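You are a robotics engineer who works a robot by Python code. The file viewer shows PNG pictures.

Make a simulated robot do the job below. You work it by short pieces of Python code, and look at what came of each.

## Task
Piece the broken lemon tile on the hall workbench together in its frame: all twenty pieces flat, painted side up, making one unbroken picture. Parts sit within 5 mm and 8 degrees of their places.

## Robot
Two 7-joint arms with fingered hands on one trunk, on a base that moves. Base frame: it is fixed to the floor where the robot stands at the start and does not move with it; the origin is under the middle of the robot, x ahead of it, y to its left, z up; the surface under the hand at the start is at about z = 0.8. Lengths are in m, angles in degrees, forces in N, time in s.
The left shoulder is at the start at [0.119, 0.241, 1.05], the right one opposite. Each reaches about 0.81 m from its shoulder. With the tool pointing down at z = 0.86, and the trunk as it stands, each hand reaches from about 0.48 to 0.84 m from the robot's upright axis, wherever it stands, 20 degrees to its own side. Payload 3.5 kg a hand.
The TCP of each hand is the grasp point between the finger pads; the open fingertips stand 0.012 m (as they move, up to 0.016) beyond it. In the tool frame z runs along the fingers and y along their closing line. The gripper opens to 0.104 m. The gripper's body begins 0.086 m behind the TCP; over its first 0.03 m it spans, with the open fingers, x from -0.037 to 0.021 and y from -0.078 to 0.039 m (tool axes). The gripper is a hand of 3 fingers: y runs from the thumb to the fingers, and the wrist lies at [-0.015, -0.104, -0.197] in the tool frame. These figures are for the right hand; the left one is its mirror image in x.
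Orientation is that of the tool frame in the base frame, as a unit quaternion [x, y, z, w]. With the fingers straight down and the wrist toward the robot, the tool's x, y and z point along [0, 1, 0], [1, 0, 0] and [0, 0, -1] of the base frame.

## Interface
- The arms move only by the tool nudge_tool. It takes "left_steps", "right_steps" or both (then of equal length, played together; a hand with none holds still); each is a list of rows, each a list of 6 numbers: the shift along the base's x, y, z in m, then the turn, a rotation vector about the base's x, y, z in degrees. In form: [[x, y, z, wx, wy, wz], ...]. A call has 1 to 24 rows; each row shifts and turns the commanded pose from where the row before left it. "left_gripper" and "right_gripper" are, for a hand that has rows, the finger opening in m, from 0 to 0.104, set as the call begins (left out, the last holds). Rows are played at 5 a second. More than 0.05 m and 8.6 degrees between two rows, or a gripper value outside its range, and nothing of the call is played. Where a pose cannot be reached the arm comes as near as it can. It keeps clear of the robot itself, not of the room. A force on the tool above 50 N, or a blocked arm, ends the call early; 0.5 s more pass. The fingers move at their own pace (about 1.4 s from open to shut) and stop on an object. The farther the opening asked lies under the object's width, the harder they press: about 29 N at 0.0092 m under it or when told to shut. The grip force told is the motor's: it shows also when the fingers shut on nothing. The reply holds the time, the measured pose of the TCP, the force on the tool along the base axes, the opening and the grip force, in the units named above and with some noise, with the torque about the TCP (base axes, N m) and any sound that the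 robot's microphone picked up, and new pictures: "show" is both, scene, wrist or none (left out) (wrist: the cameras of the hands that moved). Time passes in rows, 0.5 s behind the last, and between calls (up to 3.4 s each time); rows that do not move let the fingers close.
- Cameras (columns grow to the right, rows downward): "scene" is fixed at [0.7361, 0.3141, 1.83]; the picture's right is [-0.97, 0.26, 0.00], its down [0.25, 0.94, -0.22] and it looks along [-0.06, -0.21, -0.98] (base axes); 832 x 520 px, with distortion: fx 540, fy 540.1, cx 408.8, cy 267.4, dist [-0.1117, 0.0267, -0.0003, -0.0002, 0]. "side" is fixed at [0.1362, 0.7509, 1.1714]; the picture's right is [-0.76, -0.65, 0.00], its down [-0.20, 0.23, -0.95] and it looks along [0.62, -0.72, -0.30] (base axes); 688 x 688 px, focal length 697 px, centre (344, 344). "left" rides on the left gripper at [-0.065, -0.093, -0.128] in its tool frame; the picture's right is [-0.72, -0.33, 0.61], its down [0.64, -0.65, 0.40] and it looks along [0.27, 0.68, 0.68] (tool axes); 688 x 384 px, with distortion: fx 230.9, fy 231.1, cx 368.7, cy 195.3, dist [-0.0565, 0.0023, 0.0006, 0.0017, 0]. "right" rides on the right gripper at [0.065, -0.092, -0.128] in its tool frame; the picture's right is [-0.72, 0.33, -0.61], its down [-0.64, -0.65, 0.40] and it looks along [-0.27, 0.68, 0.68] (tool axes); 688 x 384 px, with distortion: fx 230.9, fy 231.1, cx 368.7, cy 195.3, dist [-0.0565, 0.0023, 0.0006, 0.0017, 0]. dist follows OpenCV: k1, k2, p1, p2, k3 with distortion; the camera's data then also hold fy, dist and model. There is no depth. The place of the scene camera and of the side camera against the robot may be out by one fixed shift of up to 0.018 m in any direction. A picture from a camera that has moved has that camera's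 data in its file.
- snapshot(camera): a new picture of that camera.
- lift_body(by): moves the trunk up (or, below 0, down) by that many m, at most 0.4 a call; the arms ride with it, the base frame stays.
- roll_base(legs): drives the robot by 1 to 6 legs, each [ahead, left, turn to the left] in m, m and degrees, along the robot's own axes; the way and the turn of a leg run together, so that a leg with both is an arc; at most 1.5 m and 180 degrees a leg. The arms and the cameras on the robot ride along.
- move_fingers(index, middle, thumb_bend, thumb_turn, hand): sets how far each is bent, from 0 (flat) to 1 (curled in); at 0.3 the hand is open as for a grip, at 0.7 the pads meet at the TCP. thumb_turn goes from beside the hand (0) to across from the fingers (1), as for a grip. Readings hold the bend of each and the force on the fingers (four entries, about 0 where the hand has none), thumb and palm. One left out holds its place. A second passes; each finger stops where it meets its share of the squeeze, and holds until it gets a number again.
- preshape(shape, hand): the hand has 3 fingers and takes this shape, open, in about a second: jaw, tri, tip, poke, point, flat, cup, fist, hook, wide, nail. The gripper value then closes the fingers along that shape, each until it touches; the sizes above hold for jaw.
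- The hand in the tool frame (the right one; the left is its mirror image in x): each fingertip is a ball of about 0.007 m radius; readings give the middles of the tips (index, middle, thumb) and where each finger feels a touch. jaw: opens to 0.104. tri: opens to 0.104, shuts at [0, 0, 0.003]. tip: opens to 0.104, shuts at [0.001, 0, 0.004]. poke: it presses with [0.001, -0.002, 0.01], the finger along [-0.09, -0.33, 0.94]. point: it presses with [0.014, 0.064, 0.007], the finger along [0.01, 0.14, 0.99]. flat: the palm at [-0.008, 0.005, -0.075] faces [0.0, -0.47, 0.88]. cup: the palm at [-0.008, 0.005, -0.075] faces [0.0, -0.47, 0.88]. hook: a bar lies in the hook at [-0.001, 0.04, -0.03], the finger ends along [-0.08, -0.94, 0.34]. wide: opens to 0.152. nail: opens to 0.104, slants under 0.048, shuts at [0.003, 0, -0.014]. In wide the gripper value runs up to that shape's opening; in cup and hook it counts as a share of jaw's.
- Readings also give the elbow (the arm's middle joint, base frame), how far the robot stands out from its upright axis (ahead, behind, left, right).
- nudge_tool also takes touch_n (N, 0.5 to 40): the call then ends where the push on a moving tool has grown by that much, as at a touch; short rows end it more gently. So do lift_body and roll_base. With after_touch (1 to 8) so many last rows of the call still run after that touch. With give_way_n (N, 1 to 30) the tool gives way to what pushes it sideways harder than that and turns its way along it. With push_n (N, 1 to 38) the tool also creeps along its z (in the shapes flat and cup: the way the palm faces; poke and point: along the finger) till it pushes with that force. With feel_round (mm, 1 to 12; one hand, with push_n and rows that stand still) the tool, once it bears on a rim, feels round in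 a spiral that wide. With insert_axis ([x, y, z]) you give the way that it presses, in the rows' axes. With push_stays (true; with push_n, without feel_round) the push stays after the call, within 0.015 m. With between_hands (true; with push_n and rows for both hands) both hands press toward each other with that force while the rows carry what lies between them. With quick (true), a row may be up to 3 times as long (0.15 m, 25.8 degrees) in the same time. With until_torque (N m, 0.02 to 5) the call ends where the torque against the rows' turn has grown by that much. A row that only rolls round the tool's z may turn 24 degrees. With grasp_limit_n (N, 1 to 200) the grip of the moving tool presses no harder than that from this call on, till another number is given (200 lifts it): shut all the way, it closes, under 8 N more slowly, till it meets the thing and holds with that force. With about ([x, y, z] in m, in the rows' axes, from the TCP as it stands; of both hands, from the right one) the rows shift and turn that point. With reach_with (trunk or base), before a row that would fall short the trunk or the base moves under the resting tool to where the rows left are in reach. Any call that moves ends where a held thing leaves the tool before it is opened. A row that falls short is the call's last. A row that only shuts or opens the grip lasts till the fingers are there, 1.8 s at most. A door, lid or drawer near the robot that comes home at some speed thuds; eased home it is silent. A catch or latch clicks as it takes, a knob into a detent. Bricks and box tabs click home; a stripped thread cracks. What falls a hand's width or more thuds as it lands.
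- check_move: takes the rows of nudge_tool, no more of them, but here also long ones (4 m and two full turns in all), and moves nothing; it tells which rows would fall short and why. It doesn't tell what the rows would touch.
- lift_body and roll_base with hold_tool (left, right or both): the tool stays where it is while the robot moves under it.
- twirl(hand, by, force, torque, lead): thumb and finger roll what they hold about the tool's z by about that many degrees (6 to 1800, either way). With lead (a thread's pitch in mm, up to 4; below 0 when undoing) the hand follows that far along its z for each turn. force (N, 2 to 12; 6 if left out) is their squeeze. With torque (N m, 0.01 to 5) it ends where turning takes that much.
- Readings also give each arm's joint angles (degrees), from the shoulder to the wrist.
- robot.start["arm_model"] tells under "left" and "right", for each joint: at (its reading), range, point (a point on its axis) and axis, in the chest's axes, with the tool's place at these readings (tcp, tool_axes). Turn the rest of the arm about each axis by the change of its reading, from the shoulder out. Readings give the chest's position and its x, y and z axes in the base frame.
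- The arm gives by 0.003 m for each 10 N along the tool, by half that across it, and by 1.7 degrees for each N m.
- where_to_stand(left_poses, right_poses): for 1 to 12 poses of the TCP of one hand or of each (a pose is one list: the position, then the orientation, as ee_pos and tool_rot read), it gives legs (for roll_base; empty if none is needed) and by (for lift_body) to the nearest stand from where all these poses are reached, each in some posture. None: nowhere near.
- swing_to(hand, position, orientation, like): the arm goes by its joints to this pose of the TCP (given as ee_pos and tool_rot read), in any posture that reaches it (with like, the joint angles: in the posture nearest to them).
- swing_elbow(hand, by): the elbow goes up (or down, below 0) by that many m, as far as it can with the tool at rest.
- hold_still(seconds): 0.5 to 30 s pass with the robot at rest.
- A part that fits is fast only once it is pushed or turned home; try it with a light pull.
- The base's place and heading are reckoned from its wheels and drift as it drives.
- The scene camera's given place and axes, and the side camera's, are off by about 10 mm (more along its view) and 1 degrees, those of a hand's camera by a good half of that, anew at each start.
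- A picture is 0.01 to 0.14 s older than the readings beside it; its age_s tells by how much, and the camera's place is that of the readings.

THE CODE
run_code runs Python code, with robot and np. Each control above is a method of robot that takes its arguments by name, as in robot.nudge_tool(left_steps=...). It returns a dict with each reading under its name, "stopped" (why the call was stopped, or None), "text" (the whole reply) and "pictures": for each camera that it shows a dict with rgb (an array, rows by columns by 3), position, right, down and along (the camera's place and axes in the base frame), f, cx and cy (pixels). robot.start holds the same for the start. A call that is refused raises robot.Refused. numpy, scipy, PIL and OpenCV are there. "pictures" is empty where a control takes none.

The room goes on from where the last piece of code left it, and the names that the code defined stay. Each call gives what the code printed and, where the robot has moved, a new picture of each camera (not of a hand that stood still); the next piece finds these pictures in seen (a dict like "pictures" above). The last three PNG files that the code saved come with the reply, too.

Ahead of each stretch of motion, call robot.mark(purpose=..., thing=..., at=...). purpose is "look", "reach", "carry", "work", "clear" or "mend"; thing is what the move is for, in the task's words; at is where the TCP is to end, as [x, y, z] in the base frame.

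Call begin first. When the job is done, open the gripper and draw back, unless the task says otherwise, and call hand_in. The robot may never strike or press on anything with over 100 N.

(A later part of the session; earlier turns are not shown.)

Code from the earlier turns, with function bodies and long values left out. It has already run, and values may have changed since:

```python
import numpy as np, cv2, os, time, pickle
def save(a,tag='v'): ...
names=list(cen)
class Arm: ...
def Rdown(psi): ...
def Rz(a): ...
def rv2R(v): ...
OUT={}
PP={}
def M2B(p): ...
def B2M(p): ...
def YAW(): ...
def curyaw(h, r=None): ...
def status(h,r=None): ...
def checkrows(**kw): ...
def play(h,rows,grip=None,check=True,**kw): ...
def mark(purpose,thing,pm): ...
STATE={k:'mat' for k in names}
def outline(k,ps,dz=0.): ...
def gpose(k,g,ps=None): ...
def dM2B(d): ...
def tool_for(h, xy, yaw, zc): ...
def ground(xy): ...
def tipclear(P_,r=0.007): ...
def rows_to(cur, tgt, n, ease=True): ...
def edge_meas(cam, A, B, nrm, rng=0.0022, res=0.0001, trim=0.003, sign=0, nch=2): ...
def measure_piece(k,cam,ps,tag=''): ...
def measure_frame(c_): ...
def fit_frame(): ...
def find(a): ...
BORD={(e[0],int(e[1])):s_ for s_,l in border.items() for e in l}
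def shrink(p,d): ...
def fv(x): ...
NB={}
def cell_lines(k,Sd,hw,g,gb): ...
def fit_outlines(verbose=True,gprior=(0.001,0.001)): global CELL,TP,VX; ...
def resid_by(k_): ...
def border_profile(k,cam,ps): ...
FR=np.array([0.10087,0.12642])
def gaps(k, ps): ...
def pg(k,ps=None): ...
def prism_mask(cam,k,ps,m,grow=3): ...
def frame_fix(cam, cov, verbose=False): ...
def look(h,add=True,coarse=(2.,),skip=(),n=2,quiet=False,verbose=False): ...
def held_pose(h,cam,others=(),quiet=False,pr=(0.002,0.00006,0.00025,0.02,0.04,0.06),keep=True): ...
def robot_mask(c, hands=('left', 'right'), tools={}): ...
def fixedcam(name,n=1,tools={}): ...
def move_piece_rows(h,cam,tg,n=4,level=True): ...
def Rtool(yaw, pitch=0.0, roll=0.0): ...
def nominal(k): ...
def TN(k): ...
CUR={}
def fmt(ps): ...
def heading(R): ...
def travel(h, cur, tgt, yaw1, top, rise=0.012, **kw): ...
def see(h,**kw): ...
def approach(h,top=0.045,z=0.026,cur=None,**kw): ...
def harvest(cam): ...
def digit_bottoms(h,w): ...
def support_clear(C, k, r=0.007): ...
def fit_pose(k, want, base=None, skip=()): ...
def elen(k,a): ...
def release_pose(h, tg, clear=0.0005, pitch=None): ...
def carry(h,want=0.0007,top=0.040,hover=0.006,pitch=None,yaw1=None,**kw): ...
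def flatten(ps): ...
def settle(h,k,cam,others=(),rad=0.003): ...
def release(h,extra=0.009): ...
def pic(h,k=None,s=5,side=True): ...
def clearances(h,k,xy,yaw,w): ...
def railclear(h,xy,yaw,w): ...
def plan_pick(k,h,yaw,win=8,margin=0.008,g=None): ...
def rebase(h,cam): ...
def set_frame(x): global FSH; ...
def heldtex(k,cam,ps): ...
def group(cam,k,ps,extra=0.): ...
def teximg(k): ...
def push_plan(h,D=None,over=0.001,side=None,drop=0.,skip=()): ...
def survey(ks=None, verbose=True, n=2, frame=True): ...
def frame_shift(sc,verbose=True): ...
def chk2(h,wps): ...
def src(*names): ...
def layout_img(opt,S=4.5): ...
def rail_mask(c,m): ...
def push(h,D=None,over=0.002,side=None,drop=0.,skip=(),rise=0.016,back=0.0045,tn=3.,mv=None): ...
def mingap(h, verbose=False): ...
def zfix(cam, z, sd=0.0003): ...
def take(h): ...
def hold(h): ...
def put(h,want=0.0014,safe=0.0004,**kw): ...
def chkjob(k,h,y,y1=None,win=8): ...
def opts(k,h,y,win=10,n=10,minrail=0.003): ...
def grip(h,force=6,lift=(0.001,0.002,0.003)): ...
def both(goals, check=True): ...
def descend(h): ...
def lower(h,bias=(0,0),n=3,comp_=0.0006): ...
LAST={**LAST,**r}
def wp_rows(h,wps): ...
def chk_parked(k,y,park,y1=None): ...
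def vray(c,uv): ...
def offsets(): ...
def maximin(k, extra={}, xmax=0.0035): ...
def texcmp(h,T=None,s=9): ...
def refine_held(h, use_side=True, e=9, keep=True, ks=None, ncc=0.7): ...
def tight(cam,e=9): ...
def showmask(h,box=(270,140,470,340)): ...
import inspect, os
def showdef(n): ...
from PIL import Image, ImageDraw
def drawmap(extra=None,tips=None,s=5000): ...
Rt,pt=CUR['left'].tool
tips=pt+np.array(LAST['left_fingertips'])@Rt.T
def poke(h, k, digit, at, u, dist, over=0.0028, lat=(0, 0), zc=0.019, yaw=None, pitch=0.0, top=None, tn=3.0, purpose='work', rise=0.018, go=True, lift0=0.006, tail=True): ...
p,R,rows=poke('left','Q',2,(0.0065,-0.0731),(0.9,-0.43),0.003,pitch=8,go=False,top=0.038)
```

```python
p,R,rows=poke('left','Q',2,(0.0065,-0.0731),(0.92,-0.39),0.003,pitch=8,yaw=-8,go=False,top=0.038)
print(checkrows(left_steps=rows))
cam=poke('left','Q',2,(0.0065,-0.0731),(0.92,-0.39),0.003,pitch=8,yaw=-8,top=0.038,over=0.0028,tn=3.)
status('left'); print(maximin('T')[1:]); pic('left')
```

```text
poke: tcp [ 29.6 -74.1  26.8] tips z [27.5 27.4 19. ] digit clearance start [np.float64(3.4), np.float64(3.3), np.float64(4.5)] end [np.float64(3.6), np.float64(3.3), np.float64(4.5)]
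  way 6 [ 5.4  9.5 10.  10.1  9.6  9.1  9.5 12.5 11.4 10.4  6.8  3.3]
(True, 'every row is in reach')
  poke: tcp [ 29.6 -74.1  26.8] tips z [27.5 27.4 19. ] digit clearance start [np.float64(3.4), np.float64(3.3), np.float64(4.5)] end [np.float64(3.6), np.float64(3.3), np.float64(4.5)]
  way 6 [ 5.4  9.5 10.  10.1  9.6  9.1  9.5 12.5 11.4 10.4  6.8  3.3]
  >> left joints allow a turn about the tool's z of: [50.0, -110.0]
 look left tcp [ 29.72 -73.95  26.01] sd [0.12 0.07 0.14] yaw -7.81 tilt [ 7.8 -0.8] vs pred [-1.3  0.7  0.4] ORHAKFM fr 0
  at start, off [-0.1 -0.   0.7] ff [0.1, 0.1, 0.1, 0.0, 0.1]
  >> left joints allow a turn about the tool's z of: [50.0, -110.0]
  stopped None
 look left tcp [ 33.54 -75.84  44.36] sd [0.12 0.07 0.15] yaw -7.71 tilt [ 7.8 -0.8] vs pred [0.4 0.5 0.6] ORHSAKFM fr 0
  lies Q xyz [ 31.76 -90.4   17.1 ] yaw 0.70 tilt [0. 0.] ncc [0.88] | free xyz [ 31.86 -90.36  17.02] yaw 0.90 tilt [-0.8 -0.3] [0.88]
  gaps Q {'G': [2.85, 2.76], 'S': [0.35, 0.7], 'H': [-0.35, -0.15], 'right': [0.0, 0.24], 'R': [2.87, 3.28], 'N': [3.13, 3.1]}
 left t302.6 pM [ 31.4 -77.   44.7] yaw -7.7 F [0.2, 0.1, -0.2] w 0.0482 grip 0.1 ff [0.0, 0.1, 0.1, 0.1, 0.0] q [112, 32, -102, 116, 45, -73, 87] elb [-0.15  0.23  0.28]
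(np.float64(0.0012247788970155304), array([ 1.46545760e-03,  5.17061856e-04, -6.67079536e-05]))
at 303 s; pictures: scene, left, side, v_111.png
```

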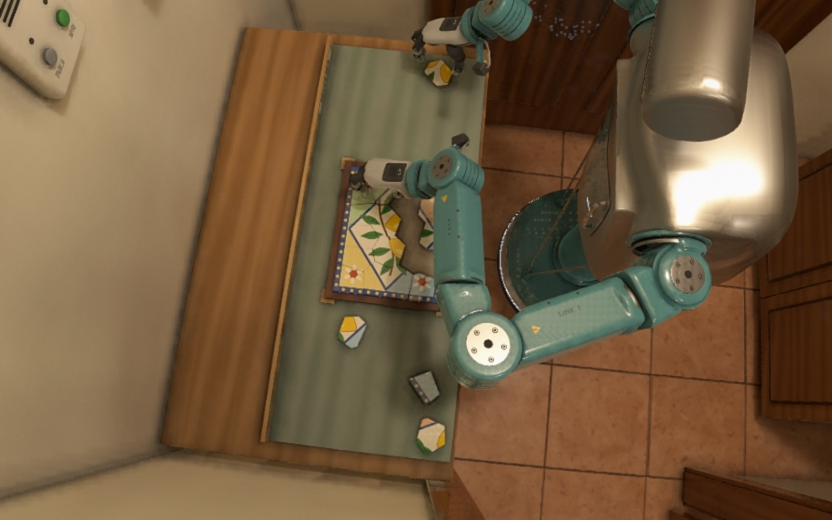

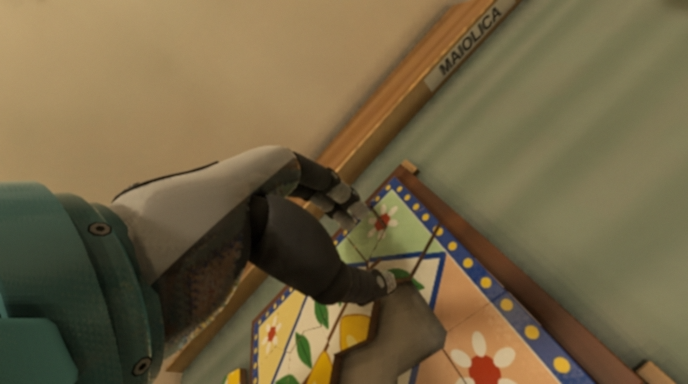

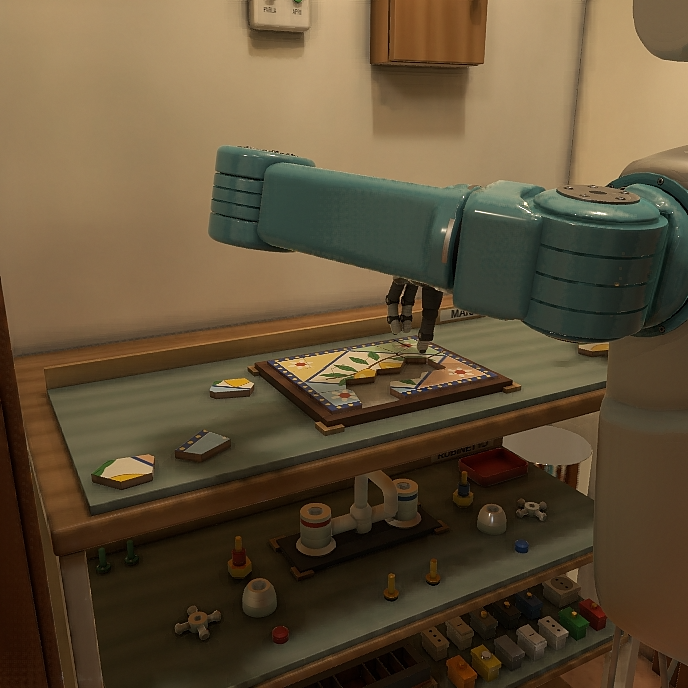

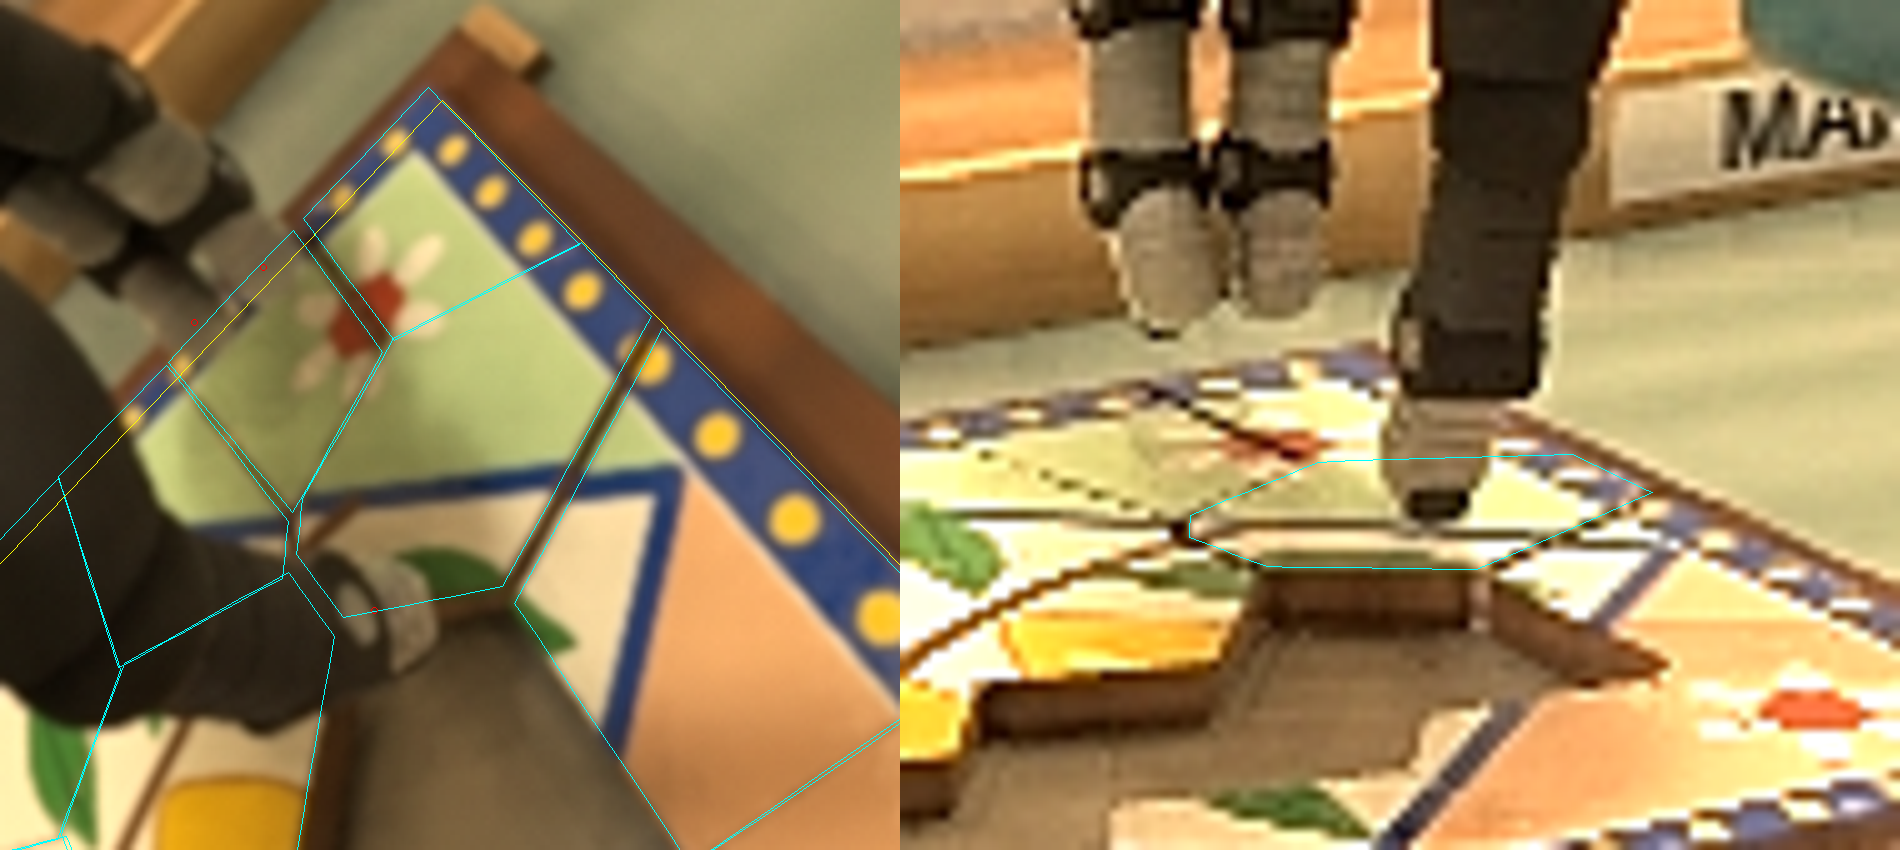

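```python
STATE['Q']='set'
opts('T','left',-8,win=12)
print(chkjob('T','left',-8,-86))
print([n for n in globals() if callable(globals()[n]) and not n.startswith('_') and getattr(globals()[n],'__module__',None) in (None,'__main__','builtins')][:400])
```

```text
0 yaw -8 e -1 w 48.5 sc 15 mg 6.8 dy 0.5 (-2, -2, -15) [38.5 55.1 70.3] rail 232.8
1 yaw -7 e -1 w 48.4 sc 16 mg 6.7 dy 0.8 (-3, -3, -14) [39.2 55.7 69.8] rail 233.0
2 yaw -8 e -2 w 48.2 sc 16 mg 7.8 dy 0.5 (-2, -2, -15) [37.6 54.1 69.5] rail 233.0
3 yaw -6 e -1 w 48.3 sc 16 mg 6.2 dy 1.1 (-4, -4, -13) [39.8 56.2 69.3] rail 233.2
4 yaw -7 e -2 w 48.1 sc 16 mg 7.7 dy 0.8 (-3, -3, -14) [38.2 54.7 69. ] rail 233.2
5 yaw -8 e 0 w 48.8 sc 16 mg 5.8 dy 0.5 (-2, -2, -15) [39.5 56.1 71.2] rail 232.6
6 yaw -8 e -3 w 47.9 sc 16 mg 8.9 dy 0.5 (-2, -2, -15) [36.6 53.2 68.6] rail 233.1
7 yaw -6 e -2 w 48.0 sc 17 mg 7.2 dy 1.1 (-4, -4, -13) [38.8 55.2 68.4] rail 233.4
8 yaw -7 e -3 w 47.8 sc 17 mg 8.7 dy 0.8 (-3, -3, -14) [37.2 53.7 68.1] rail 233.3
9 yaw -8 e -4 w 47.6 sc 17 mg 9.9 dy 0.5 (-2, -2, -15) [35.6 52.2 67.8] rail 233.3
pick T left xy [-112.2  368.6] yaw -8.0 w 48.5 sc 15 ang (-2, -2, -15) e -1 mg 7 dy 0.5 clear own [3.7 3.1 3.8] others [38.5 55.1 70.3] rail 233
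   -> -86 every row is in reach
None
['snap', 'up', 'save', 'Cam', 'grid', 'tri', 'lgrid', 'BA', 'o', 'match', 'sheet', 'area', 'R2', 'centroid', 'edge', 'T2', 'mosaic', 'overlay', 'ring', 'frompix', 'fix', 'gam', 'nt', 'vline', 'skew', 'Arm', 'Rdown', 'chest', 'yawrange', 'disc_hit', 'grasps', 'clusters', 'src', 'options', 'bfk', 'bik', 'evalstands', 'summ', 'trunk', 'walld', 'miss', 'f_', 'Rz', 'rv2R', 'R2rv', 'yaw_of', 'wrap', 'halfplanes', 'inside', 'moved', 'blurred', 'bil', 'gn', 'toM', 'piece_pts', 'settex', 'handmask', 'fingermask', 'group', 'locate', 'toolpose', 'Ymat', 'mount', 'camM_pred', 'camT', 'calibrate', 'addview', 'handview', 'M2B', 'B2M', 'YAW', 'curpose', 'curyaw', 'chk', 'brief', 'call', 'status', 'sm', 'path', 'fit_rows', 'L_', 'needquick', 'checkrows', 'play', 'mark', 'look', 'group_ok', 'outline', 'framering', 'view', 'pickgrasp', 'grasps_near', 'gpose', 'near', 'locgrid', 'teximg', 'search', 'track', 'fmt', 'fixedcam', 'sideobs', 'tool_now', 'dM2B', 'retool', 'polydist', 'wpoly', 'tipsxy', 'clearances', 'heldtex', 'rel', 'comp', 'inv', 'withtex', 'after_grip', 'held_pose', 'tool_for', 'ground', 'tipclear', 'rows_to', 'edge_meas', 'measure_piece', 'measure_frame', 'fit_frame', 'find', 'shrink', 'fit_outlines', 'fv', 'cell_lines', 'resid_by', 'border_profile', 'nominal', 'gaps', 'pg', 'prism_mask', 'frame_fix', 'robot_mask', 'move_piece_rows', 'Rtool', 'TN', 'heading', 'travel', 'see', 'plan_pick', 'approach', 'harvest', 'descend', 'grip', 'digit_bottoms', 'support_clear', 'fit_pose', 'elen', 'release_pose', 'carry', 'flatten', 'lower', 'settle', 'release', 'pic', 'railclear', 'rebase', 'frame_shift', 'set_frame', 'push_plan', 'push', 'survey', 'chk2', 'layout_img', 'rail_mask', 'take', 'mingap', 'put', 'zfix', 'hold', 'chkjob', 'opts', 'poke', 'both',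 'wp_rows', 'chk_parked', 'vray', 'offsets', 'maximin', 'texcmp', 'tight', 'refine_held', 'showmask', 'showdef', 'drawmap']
at 303 s; pictures: scene, side
```

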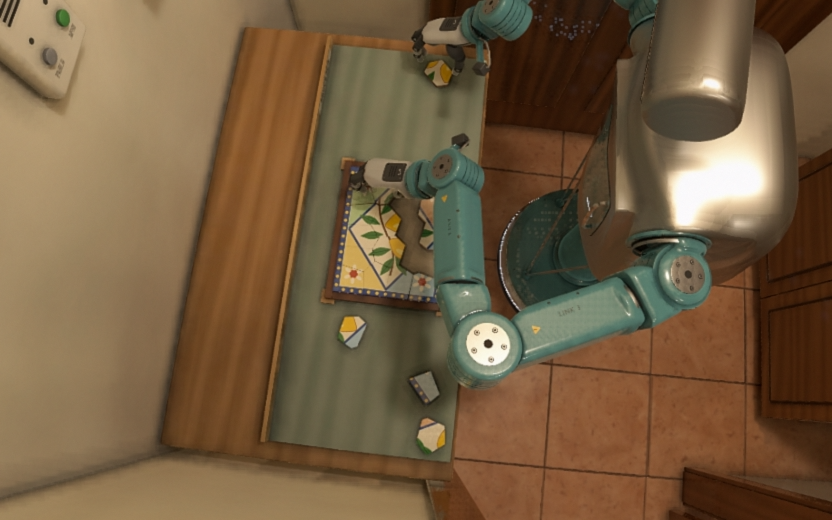

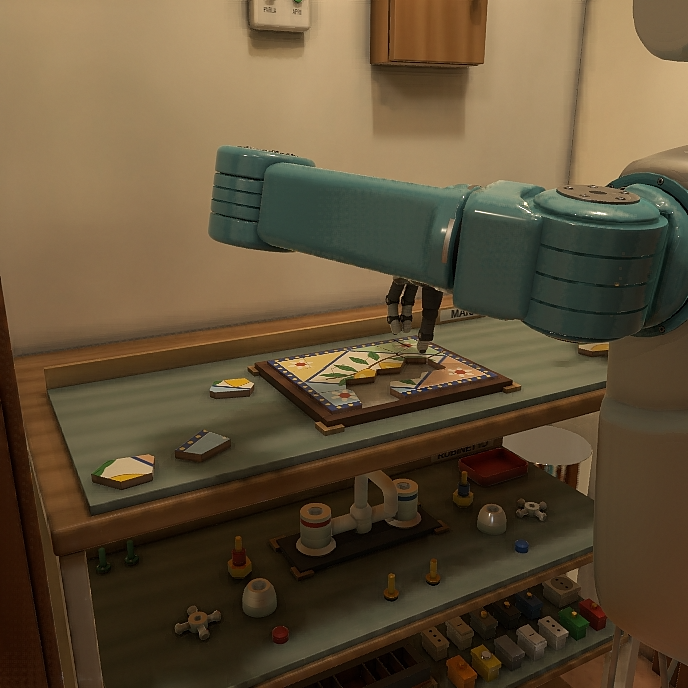

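```python
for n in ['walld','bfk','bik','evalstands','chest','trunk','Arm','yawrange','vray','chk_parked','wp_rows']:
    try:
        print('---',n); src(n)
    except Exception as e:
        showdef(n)
print(LAST['left_elbow'],LAST['left_joint angles'],[k for k in LAST.keys()])
print(B2M([0,0,0]),M2B([0,0,0]),np.degrees(YAW()))
```

```text
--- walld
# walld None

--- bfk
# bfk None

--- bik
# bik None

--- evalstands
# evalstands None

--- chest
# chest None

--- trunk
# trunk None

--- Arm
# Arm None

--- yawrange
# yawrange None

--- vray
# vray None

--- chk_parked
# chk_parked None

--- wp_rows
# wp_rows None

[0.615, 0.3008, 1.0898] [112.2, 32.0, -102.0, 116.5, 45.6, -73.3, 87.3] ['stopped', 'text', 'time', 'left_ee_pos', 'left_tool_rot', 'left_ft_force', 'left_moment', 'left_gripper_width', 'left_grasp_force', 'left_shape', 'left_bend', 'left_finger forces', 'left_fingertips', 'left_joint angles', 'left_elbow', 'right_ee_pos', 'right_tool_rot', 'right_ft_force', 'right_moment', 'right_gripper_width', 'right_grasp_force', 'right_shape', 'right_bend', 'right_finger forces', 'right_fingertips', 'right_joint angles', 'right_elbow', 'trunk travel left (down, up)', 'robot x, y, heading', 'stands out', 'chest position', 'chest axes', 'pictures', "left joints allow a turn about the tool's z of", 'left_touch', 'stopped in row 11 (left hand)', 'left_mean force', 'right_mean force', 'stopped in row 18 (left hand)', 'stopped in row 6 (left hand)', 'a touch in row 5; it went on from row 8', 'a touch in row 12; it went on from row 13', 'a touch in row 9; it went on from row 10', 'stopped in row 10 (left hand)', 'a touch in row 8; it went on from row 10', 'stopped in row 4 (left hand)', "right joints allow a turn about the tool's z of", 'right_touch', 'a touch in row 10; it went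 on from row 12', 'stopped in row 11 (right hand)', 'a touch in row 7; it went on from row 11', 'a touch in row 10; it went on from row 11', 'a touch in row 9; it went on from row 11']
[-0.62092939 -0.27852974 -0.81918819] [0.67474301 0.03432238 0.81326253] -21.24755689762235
at 303 s; pictures: none, as the robot has not moved
```

```python
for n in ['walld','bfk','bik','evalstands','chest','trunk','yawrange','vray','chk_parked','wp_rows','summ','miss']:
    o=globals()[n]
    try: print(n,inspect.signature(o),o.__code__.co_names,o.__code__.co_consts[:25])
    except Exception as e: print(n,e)
print([m for m in dir(Arm) if not m.startswith('__')])
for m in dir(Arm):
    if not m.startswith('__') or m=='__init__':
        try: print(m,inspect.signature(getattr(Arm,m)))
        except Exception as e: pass
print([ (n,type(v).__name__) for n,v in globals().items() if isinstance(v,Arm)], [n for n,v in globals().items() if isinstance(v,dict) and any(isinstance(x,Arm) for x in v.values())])
print(robot.start['arm_model']['left'])
print(LAST['chest position'],LAST['chest axes'],LAST['robot x, y, heading'],LAST['stands out'])
```

```text
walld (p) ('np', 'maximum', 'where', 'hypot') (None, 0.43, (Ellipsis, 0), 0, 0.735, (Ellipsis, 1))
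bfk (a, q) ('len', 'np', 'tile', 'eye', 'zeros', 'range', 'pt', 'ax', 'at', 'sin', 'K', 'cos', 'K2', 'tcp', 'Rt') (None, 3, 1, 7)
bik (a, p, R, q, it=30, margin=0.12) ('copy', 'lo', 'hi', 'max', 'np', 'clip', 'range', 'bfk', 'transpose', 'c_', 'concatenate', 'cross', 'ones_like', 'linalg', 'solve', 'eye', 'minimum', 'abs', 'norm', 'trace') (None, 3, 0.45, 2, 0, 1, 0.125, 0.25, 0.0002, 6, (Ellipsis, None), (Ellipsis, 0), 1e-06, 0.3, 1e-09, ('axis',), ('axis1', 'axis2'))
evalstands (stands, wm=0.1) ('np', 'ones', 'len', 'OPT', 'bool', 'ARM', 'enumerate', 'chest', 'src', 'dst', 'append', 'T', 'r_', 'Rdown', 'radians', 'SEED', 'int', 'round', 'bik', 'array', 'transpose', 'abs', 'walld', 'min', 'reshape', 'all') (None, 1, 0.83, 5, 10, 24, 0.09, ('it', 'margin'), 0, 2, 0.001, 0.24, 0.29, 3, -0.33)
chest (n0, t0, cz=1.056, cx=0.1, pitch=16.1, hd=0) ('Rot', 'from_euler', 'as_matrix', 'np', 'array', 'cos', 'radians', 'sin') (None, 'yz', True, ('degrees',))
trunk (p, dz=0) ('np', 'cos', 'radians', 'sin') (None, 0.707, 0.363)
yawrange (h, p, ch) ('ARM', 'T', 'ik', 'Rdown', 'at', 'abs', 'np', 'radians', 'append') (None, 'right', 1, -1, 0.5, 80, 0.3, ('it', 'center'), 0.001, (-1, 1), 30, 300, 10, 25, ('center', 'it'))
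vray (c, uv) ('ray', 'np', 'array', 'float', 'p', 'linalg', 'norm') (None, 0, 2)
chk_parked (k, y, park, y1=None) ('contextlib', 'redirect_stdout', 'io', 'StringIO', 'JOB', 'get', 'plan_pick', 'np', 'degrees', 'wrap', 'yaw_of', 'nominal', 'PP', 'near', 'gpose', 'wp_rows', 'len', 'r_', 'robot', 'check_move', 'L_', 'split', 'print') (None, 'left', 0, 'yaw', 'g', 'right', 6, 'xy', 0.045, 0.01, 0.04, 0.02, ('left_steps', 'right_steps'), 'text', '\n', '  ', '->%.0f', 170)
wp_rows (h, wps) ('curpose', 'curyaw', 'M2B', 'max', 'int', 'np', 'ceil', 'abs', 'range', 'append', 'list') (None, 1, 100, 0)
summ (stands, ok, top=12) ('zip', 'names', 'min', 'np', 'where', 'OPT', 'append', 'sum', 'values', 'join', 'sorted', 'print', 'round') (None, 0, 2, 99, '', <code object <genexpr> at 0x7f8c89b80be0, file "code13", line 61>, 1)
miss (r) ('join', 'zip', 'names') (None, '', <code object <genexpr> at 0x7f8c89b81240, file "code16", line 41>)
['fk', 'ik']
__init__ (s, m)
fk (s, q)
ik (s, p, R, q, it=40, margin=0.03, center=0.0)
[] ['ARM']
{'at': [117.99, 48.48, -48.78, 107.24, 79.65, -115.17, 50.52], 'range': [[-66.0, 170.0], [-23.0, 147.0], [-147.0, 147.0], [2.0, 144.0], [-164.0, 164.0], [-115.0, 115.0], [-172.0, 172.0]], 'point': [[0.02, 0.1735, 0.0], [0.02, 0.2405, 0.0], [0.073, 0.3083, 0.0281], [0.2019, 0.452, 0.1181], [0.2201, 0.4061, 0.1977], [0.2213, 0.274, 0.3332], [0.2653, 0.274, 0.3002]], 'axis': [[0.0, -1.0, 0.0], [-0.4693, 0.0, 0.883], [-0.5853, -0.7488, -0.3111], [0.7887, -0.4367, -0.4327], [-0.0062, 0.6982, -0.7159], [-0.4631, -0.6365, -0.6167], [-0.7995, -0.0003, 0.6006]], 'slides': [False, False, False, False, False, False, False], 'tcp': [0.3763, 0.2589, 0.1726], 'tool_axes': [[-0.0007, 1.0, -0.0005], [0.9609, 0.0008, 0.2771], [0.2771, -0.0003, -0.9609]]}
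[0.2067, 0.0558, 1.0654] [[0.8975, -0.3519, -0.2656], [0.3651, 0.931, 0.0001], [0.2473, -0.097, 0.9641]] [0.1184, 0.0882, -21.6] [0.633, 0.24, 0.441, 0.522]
at 303 s; pictures: none, as the robot has not moved
```

```python
sc=fixedcam('scene',2,{h:CUR[h].tool for h in CUR}); sd=fixedcam('side',2,{h:CUR[h].tool for h in CUR})
print(type(sc),[a for a in dir(sc) if not a.startswith('_')])
print(sc.p,sd.p)
def lines_y(y,xs=(-0.19,0.25),zs=(0,0.1,0.2,0.3)):
    return [np.array([[x,y,z] for x in np.linspace(xs[0],xs[1],20)]) for z in zs]
import cv2
im=cv2.resize(np.clip(sc.img[380:520,330:560].astype(float)*1.6,0,255).astype(np.uint8),None,fx=6,fy=6,interpolation=cv2.INTER_CUBIC) if hasattr(sc,'img') else None
if im is not None: save(im)
```

```text
<class 'Cam'> ['R', 'cache', 'cx', 'cy', 'dist', 'fx', 'fy', 'hit', 'mask', 'name', 'p', 'proj', 'ray', 'rgb', 'sample']
[-0.04736948  0.28407462  1.01961405] [-0.77755877  0.47868839  0.3513972 ]
at 303 s; pictures: none, as the robot has not moved
```

```python
im=cv2.resize(np.clip(sc.rgb[380:520,330:560].astype(float)*1.6,0,255).astype(np.uint8),None,fx=6,fy=6,interpolation=cv2.INTER_CUBIC); save(im)
im=cv2.resize(np.clip(sd.rgb[200:688,0:200].astype(float)*1.8,0,255).astype(np.uint8),None,fx=2.4,fy=2.4,interpolation=cv2.INTER_CUBIC); save(im)
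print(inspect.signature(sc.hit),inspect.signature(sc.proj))
```

```text
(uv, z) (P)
at 303 s; pictures: v_112.png, v_113.png
```

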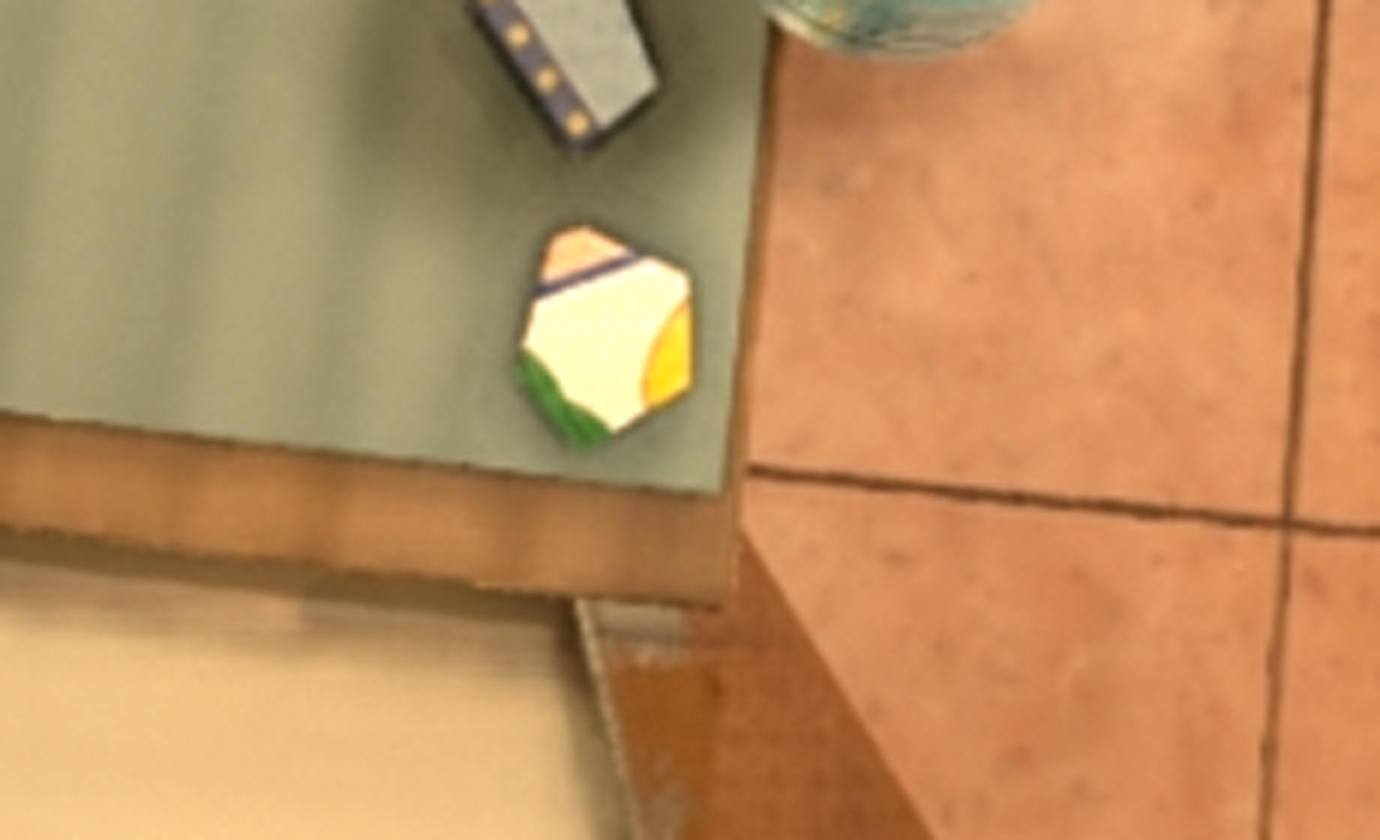

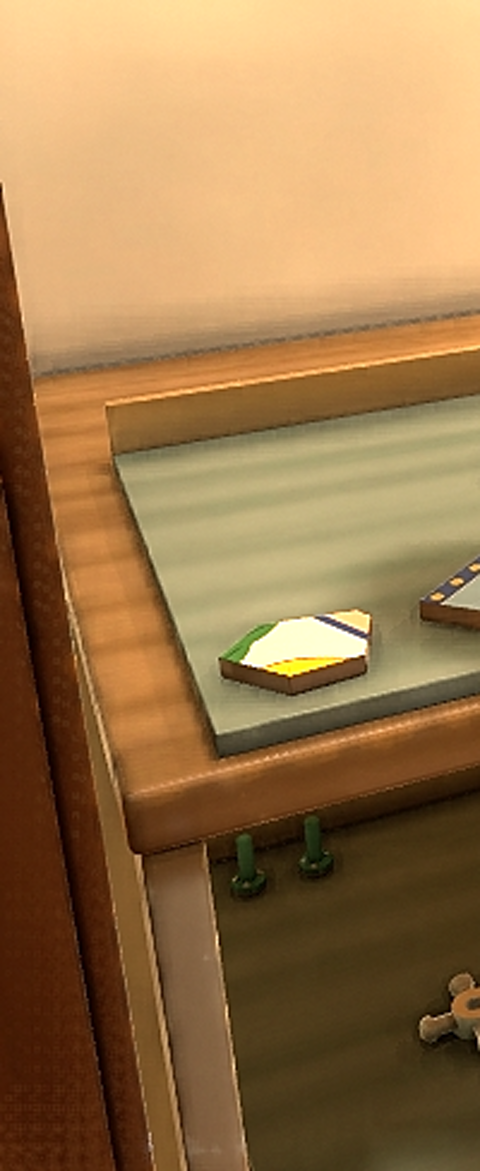

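```python
S_=lambda u,v:np.array([330+(u+0.5)/6-0.5,380+(v+0.5)/6-0.5]); D_=lambda u,v:np.array([(u+0.5)/2.4-0.5,200+(v+0.5)/2.4-0.5])
print('bench corner',sc.hit(S_(725,605),-0.01),'bench edge',sc.hit(S_(0,530),-0.01),'mat corner',sc.hit(S_(720,492),0))
def az(c,uv):
    p=c.hit(np.array(uv),c.p[2]-0.5); d=(p-c.p)[:2]; return d/np.linalg.norm(d)
for nm,pts in [('scene outer',[S_(742,522),S_(930,838)]),('scene inner',[S_(578,602),S_(640,838)])]:
    print(nm,[az(sc,p) for p in pts])
for nm,pts in [('side a',[D_(2,190),D_(160,1165)]),('side b',[D_(2,480),D_(112,1165)])]:
    print(nm,[az(sd,p) for p in pts])
def isect(p,d,q,e):
    t=np.linalg.solve(np.c_[d,-e],q-p); return p+t[0]*d
for a in ([S_(930,838)],[S_(640,838)]):
    for b in ([D_(160,1165)],[D_(112,1165)]):
        print(isect(sc.p[:2],az(sc,a[0]),sd.p[:2],az(sd,b[0])))
print('floor pt of outer edge',sc.hit(S_(742,522),-0.815))
# predicted arm at T
ch_p=np.array(LAST['chest position']); ch_R=np.array(LAST['chest axes']).T
for yaw in (-8,19,54):
    R=Rdown(np.radians(yaw)); p=np.array([-0.112,0.3686,0.01]); print(yaw,'wrist',p+R@[0.015,-0.104,-0.197])
```

```text
bench corner [-0.15664233  0.44750347 -0.01      ] bench edge [ 0.06578573  0.45019689 -0.01      ] mat corner [-0.15066268  0.41289776  0.        ]
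scene outer [array([-0.62911234,  0.77731439]), array([-0.61987931,  0.78469716])]
scene inner [array([-0.36007714,  0.93292253]), array([-0.3608319 ,  0.93263087])]
side a [array([ 0.99949368, -0.03181806]), array([ 0.99938769, -0.03498934])]
side b [array([ 0.99996237, -0.00867574]), array([ 0.99997823, -0.00659867])]
[-0.18471008  0.4579323 ]
[-0.19808589  0.47486456]
[-0.11367221  0.45544521]
[-0.12098867  0.47435581]
floor pt of outer edge [-0.24681725  0.53050695 -0.815     ]
-8 wrist [-0.21290028  0.39792802  0.207     ]
19 wrist [-0.21521745  0.34892369  0.207     ]
54 wrist [-0.18526492  0.29327901  0.207     ]
at 303 s; pictures: none, as the robot has not moved
```

```python
def sim(cur,rows):
    Rr,pp=cur[0].copy(),cur[1].copy(); out=[(Rr,pp)]
    for r_ in rows:
        pp=pp+Rz(-YAW())@r_[:3]; Rr=rv2R(Rz(-YAW())@np.radians(r_[3:]))@Rr; out.append((Rr,pp))
    return out
def wristy(cur,rows):
    return np.array([(p+R@[0.015,-0.104,-0.197])[:2] for R,p in sim(cur,rows)])
h='left'; J=plan_pick('T',h,-8,win=1,margin=0.008)
rows=travel(h,CUR[h].tool,(Rdown(np.radians(J['yaw'])),np.r_[J['xy'],0.026]),J['yaw'],0.045)
print(len(rows)); print((wristy(CUR[h].tool,rows)*1e3).round(0).T); print([round(p[2]*1e3) for R,p in sim(CUR[h].tool,rows)]); print(checkrows(left_steps=rows))
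tg=maximin('T')[0]; pg('T',tg)
xy1,yw1=gpose('T',J['g'],tg); print(xy1,yw1)
cur=(Rdown(np.radians(J['yaw'])),np.r_[J['xy'],0.0105])
rows=travel(h,cur,(Rdown(np.radians(yw1)),np.r_[xy1,0.03]),-86,0.04,rise=0.016)
print(len(rows)); print((wristy(cur,rows)*1e3).round(0).T)
```

```text
pick T left xy [-112.2  368.6] yaw -8.0 w 48.5 sc 15 ang (-2, -2, -15) e -1 mg 7 dy 0.5 clear own [3.7 3.1 3.8] others [38.5 55.1 70.3] rail 233
15
[[ -93.  -96. -101. -108. -118. -129. -140. -150. -161. -171. -182. -193.
  -203. -210. -213. -212.]
 [ -44.  -36.  -17.   11.   48.   86.  123.  161.  199.  237.  275.  313.
   349.  377.  393.  395.]]
[44, 45, 45, 45, 45, 45, 45, 45, 45, 45, 45, 45, 45, 45, 35, 26]
(True, 'every row is in reach')
  gaps T {'R': [1.22, 1.22], 'O': [2.5, 2.54], 'E': [1.23, 1.78], 'N': [1.64, 1.23], 'Q': [1.65, 1.38]}
[-0.01628365 -0.05783913] -86.30246283764404
14
[[-213. -213. -210. -199. -184. -167. -148. -129. -108.  -86.  -63.  -41.
   -23.  -11.   -9.]
 [ 398.  398.  392.  371.  343.  313.  282.  250.  217.  182.  145.  107.
    76.   55.   50.]]
at 303 s; pictures: scene, side
```

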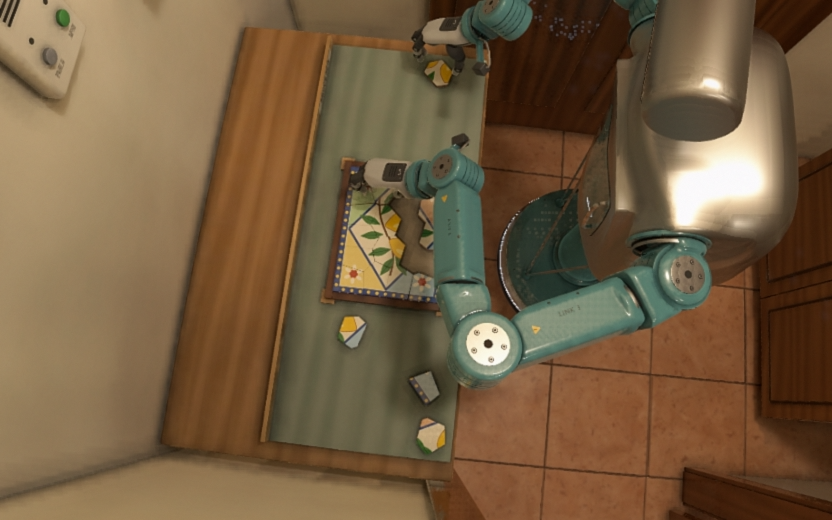

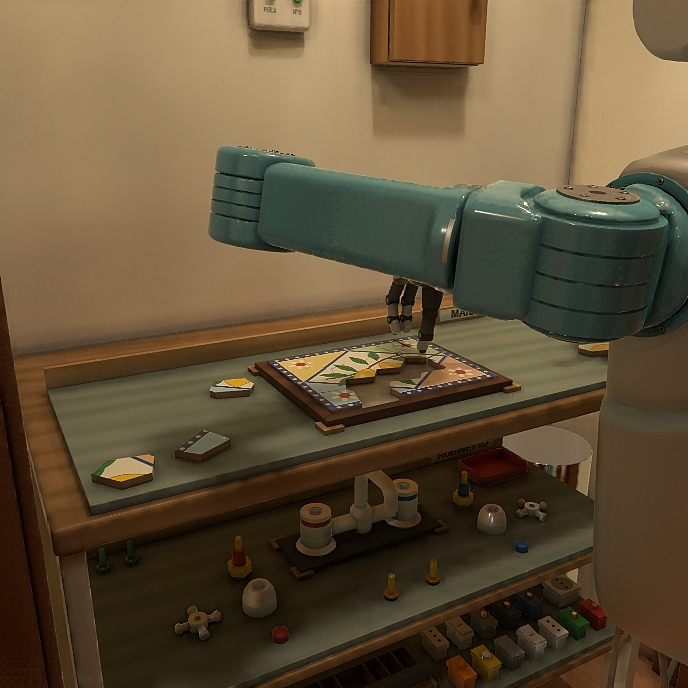

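```python
h='left'; cam=approach(h,n=17); status(h)
sc=survey(frame=False); offsets(); print(maximin('T')[1:])
pic(h)
```

```text
>> left joints allow a turn about the tool's z of: [170.0, -160.0]
 look left tcp [-112.34  369.08   26.89] sd [0.3  0.14 0.4 ] yaw -8.23 tilt [ 0.3 -0.1] vs pred [0.2 0.6 0.3] TPL fr 0
  piece off by [-0.29 -0.15  0.  ] [0.91] hand off by [-0.2  0.5]
 left t306.4 pM [-112.   367.3   26.8] yaw -8.1 F [0.6, -0.4, 0.2] w 0.0551 grip 0.0 ff [0.0, 0.1, 0.0, 0.0, 0.0] q [120, 110, -104, 112, 88, -53, -5] elb [-0.5   0.38  0.22]
 survey A(-0.00 -0.00 -0.01|0.97) C(0.00 -0.01 0.02|0.95) D(-0.00 0.01 -0.00|0.97) E(0.00 0.00 -0.00|0.96) F(-0.01 0.01 -0.00|0.97) G(0.01 -0.00 0.01|0.98) H(-0.00 0.01 0.01|0.95) I(-0.00 -0.00 -0.01|0.95) J(-0.01 -0.01 0.00|0.96) K(-0.00 0.00 -0.01|0.96) M(0.01 0.00 -0.02|0.98) N(-0.01 -0.01 0.01|0.96) O(0.01 -0.00 -0.01|0.97) Q(0.08 0.13 0.12|0.98) R(-0.00 0.00 -0.00|0.97) S(0.01 0.00 0.00|0.97)
A(1.0,0.8,-1.6°) C(1.4,1.1,0.2°) D(-0.1,-1.5,1.1°) E(-0.2,-0.8,0.8°) F(1.4,0.2,-1.0°) G(0.6,2.6,-1.1°) H(0.7,-0.8,-0.4°) I(0.8,2.0,-0.9°) J(1.9,0.6,-1.3°) K(0.9,1.1,-0.4°) M(1.1,0.7,-0.2°) N(1.0,1.9,-0.8°) O(-0.8,-0.6,0.1°) Q(1.6,-0.6,-0.5°) R(-1.5,-0.5,-0.2°) S(0.6,1.9,-0.0°) 
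(np.float64(0.0012218354274200545), array([ 1.46462782e-03,  5.14941591e-04, -6.75354567e-05]))
at 306 s; pictures: scene, left, side, v_114.png
```

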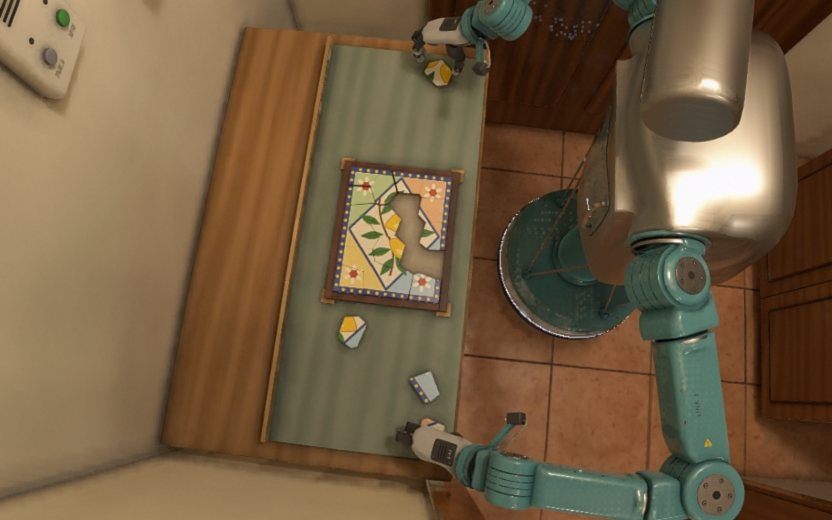

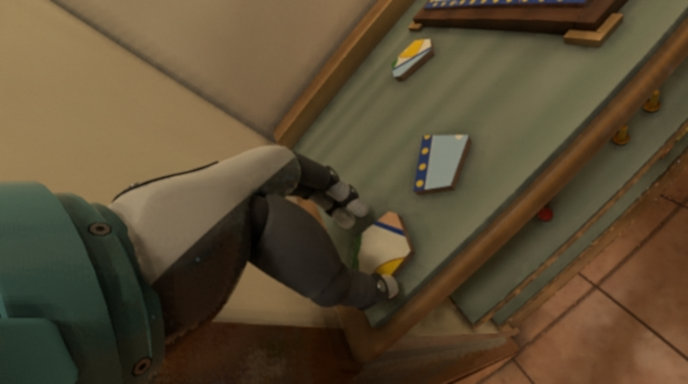

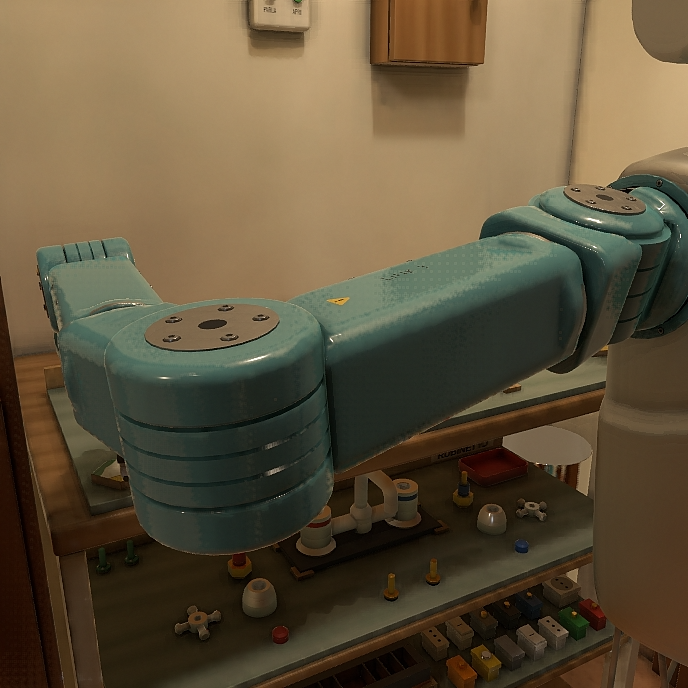

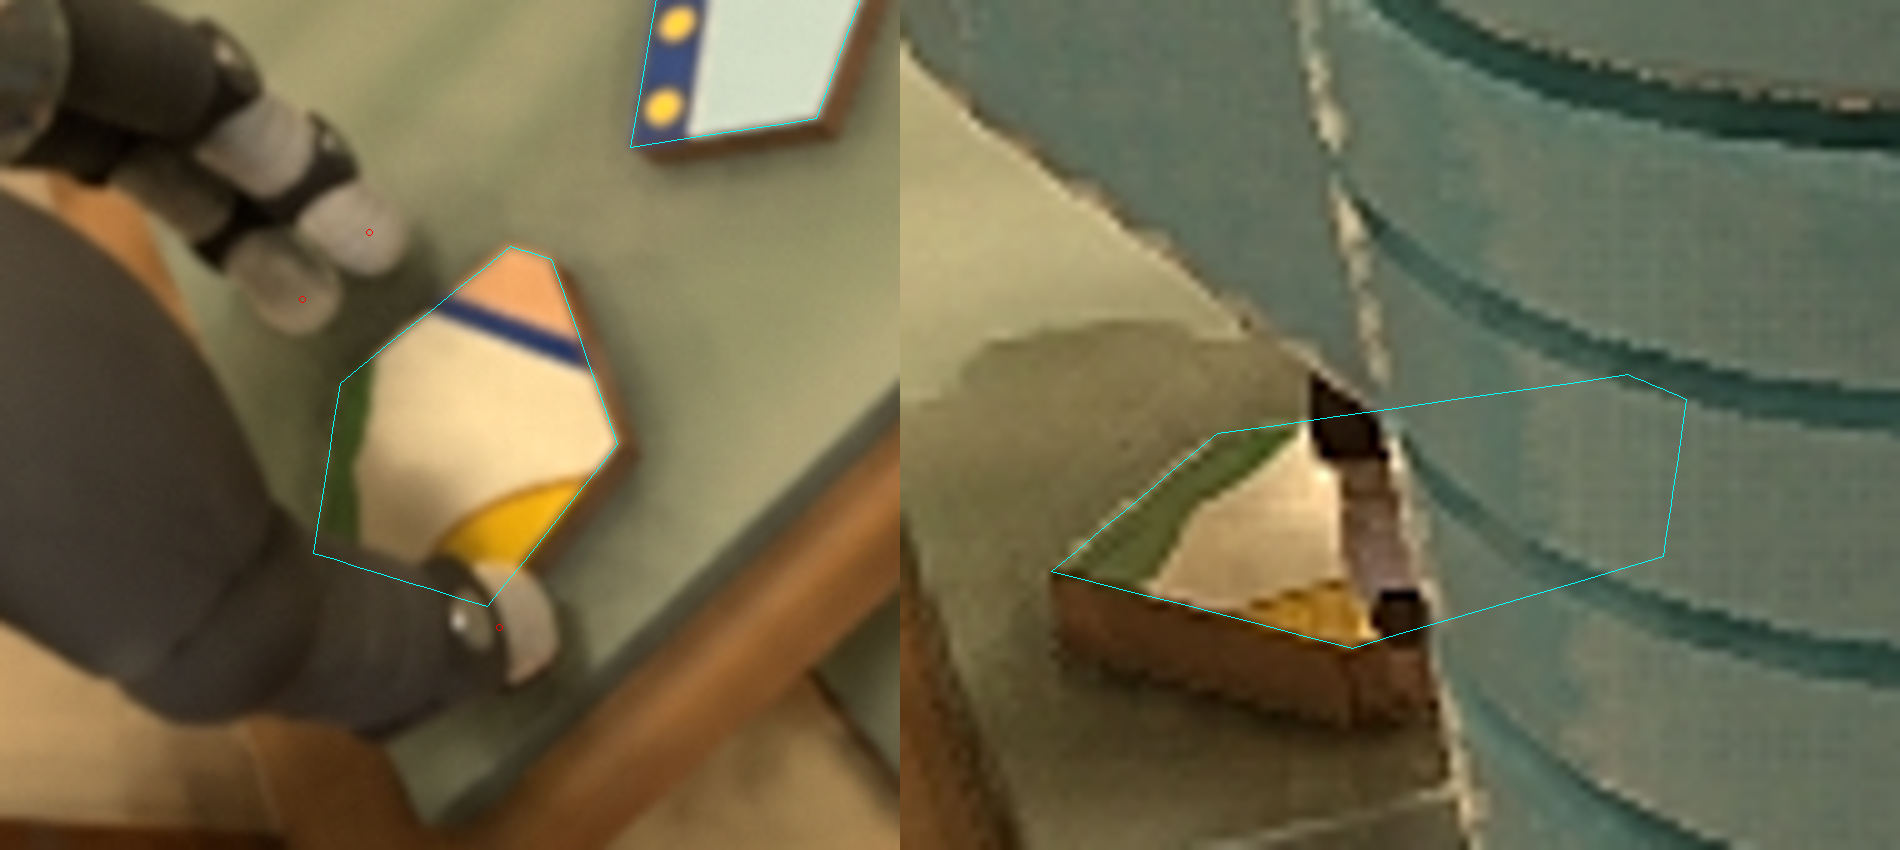

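```python
ok=take('left'); print(ok); status('left'); pic('left',side=False)
```

```text
>> left joints allow a turn about the tool's z of: [170.0, -160.0] / a touch in row 10; it went on from row 11
 look left tcp [-110.41  368.25   10.47] sd [0.32 0.13 0.39] yaw -8.27 tilt [-0.  -0.1] vs pred [0.  0.  0.1] TPL fr 0
  down: off [ 1.7 -0.4] ff [1.1, 0.3, 0.1, 0.1, 0.6] touch [[-0.0103, 0.0373, 0.0122], None, [-0.0011, -0.0415, 0.0117]]
  >> left joints allow a turn about the tool's z of: [170.0, -160.0]
  grip w 42.1 ff [3.8, 2.4, 0.0, 0.0, 6.0] touch [[-0.006, 0.0211, 0.004], [0.0118, 0.0215, 0.0044], [0.0009, -0.0275, 0.0032]]
 look left tcp [-110.94  368.01   14.96] sd [0.53 0.22 0.54] yaw -8.21 tilt [-0.1 -0.2] vs pred [-0.4  1.1 -1.3] PL fr 0
 held T xyz [-112.09  369.48   13.48] yaw 77.91 tilt [0.7 1.9] slip [ 0.58 -1.09  0.02] [ 0.35 -1.88  0.35] ncc [0.99]
  piece in tool [ 1.3 -1.4  1.5]
  hold ok tilt 1.8
True
 left t311.2 pM [-112.2  365.4   15.1] yaw -8.1 F [0.1, -0.4, 0.1] w 0.0421 grip 5.9 ff [3.8, 2.4, 0.0, 0.0, 6.0] q [118, 109, -105, 112, 88, -51, -5] elb [-0.49  0.39  0.23]
at 311 s; pictures: scene, left, side, v_115.png
```

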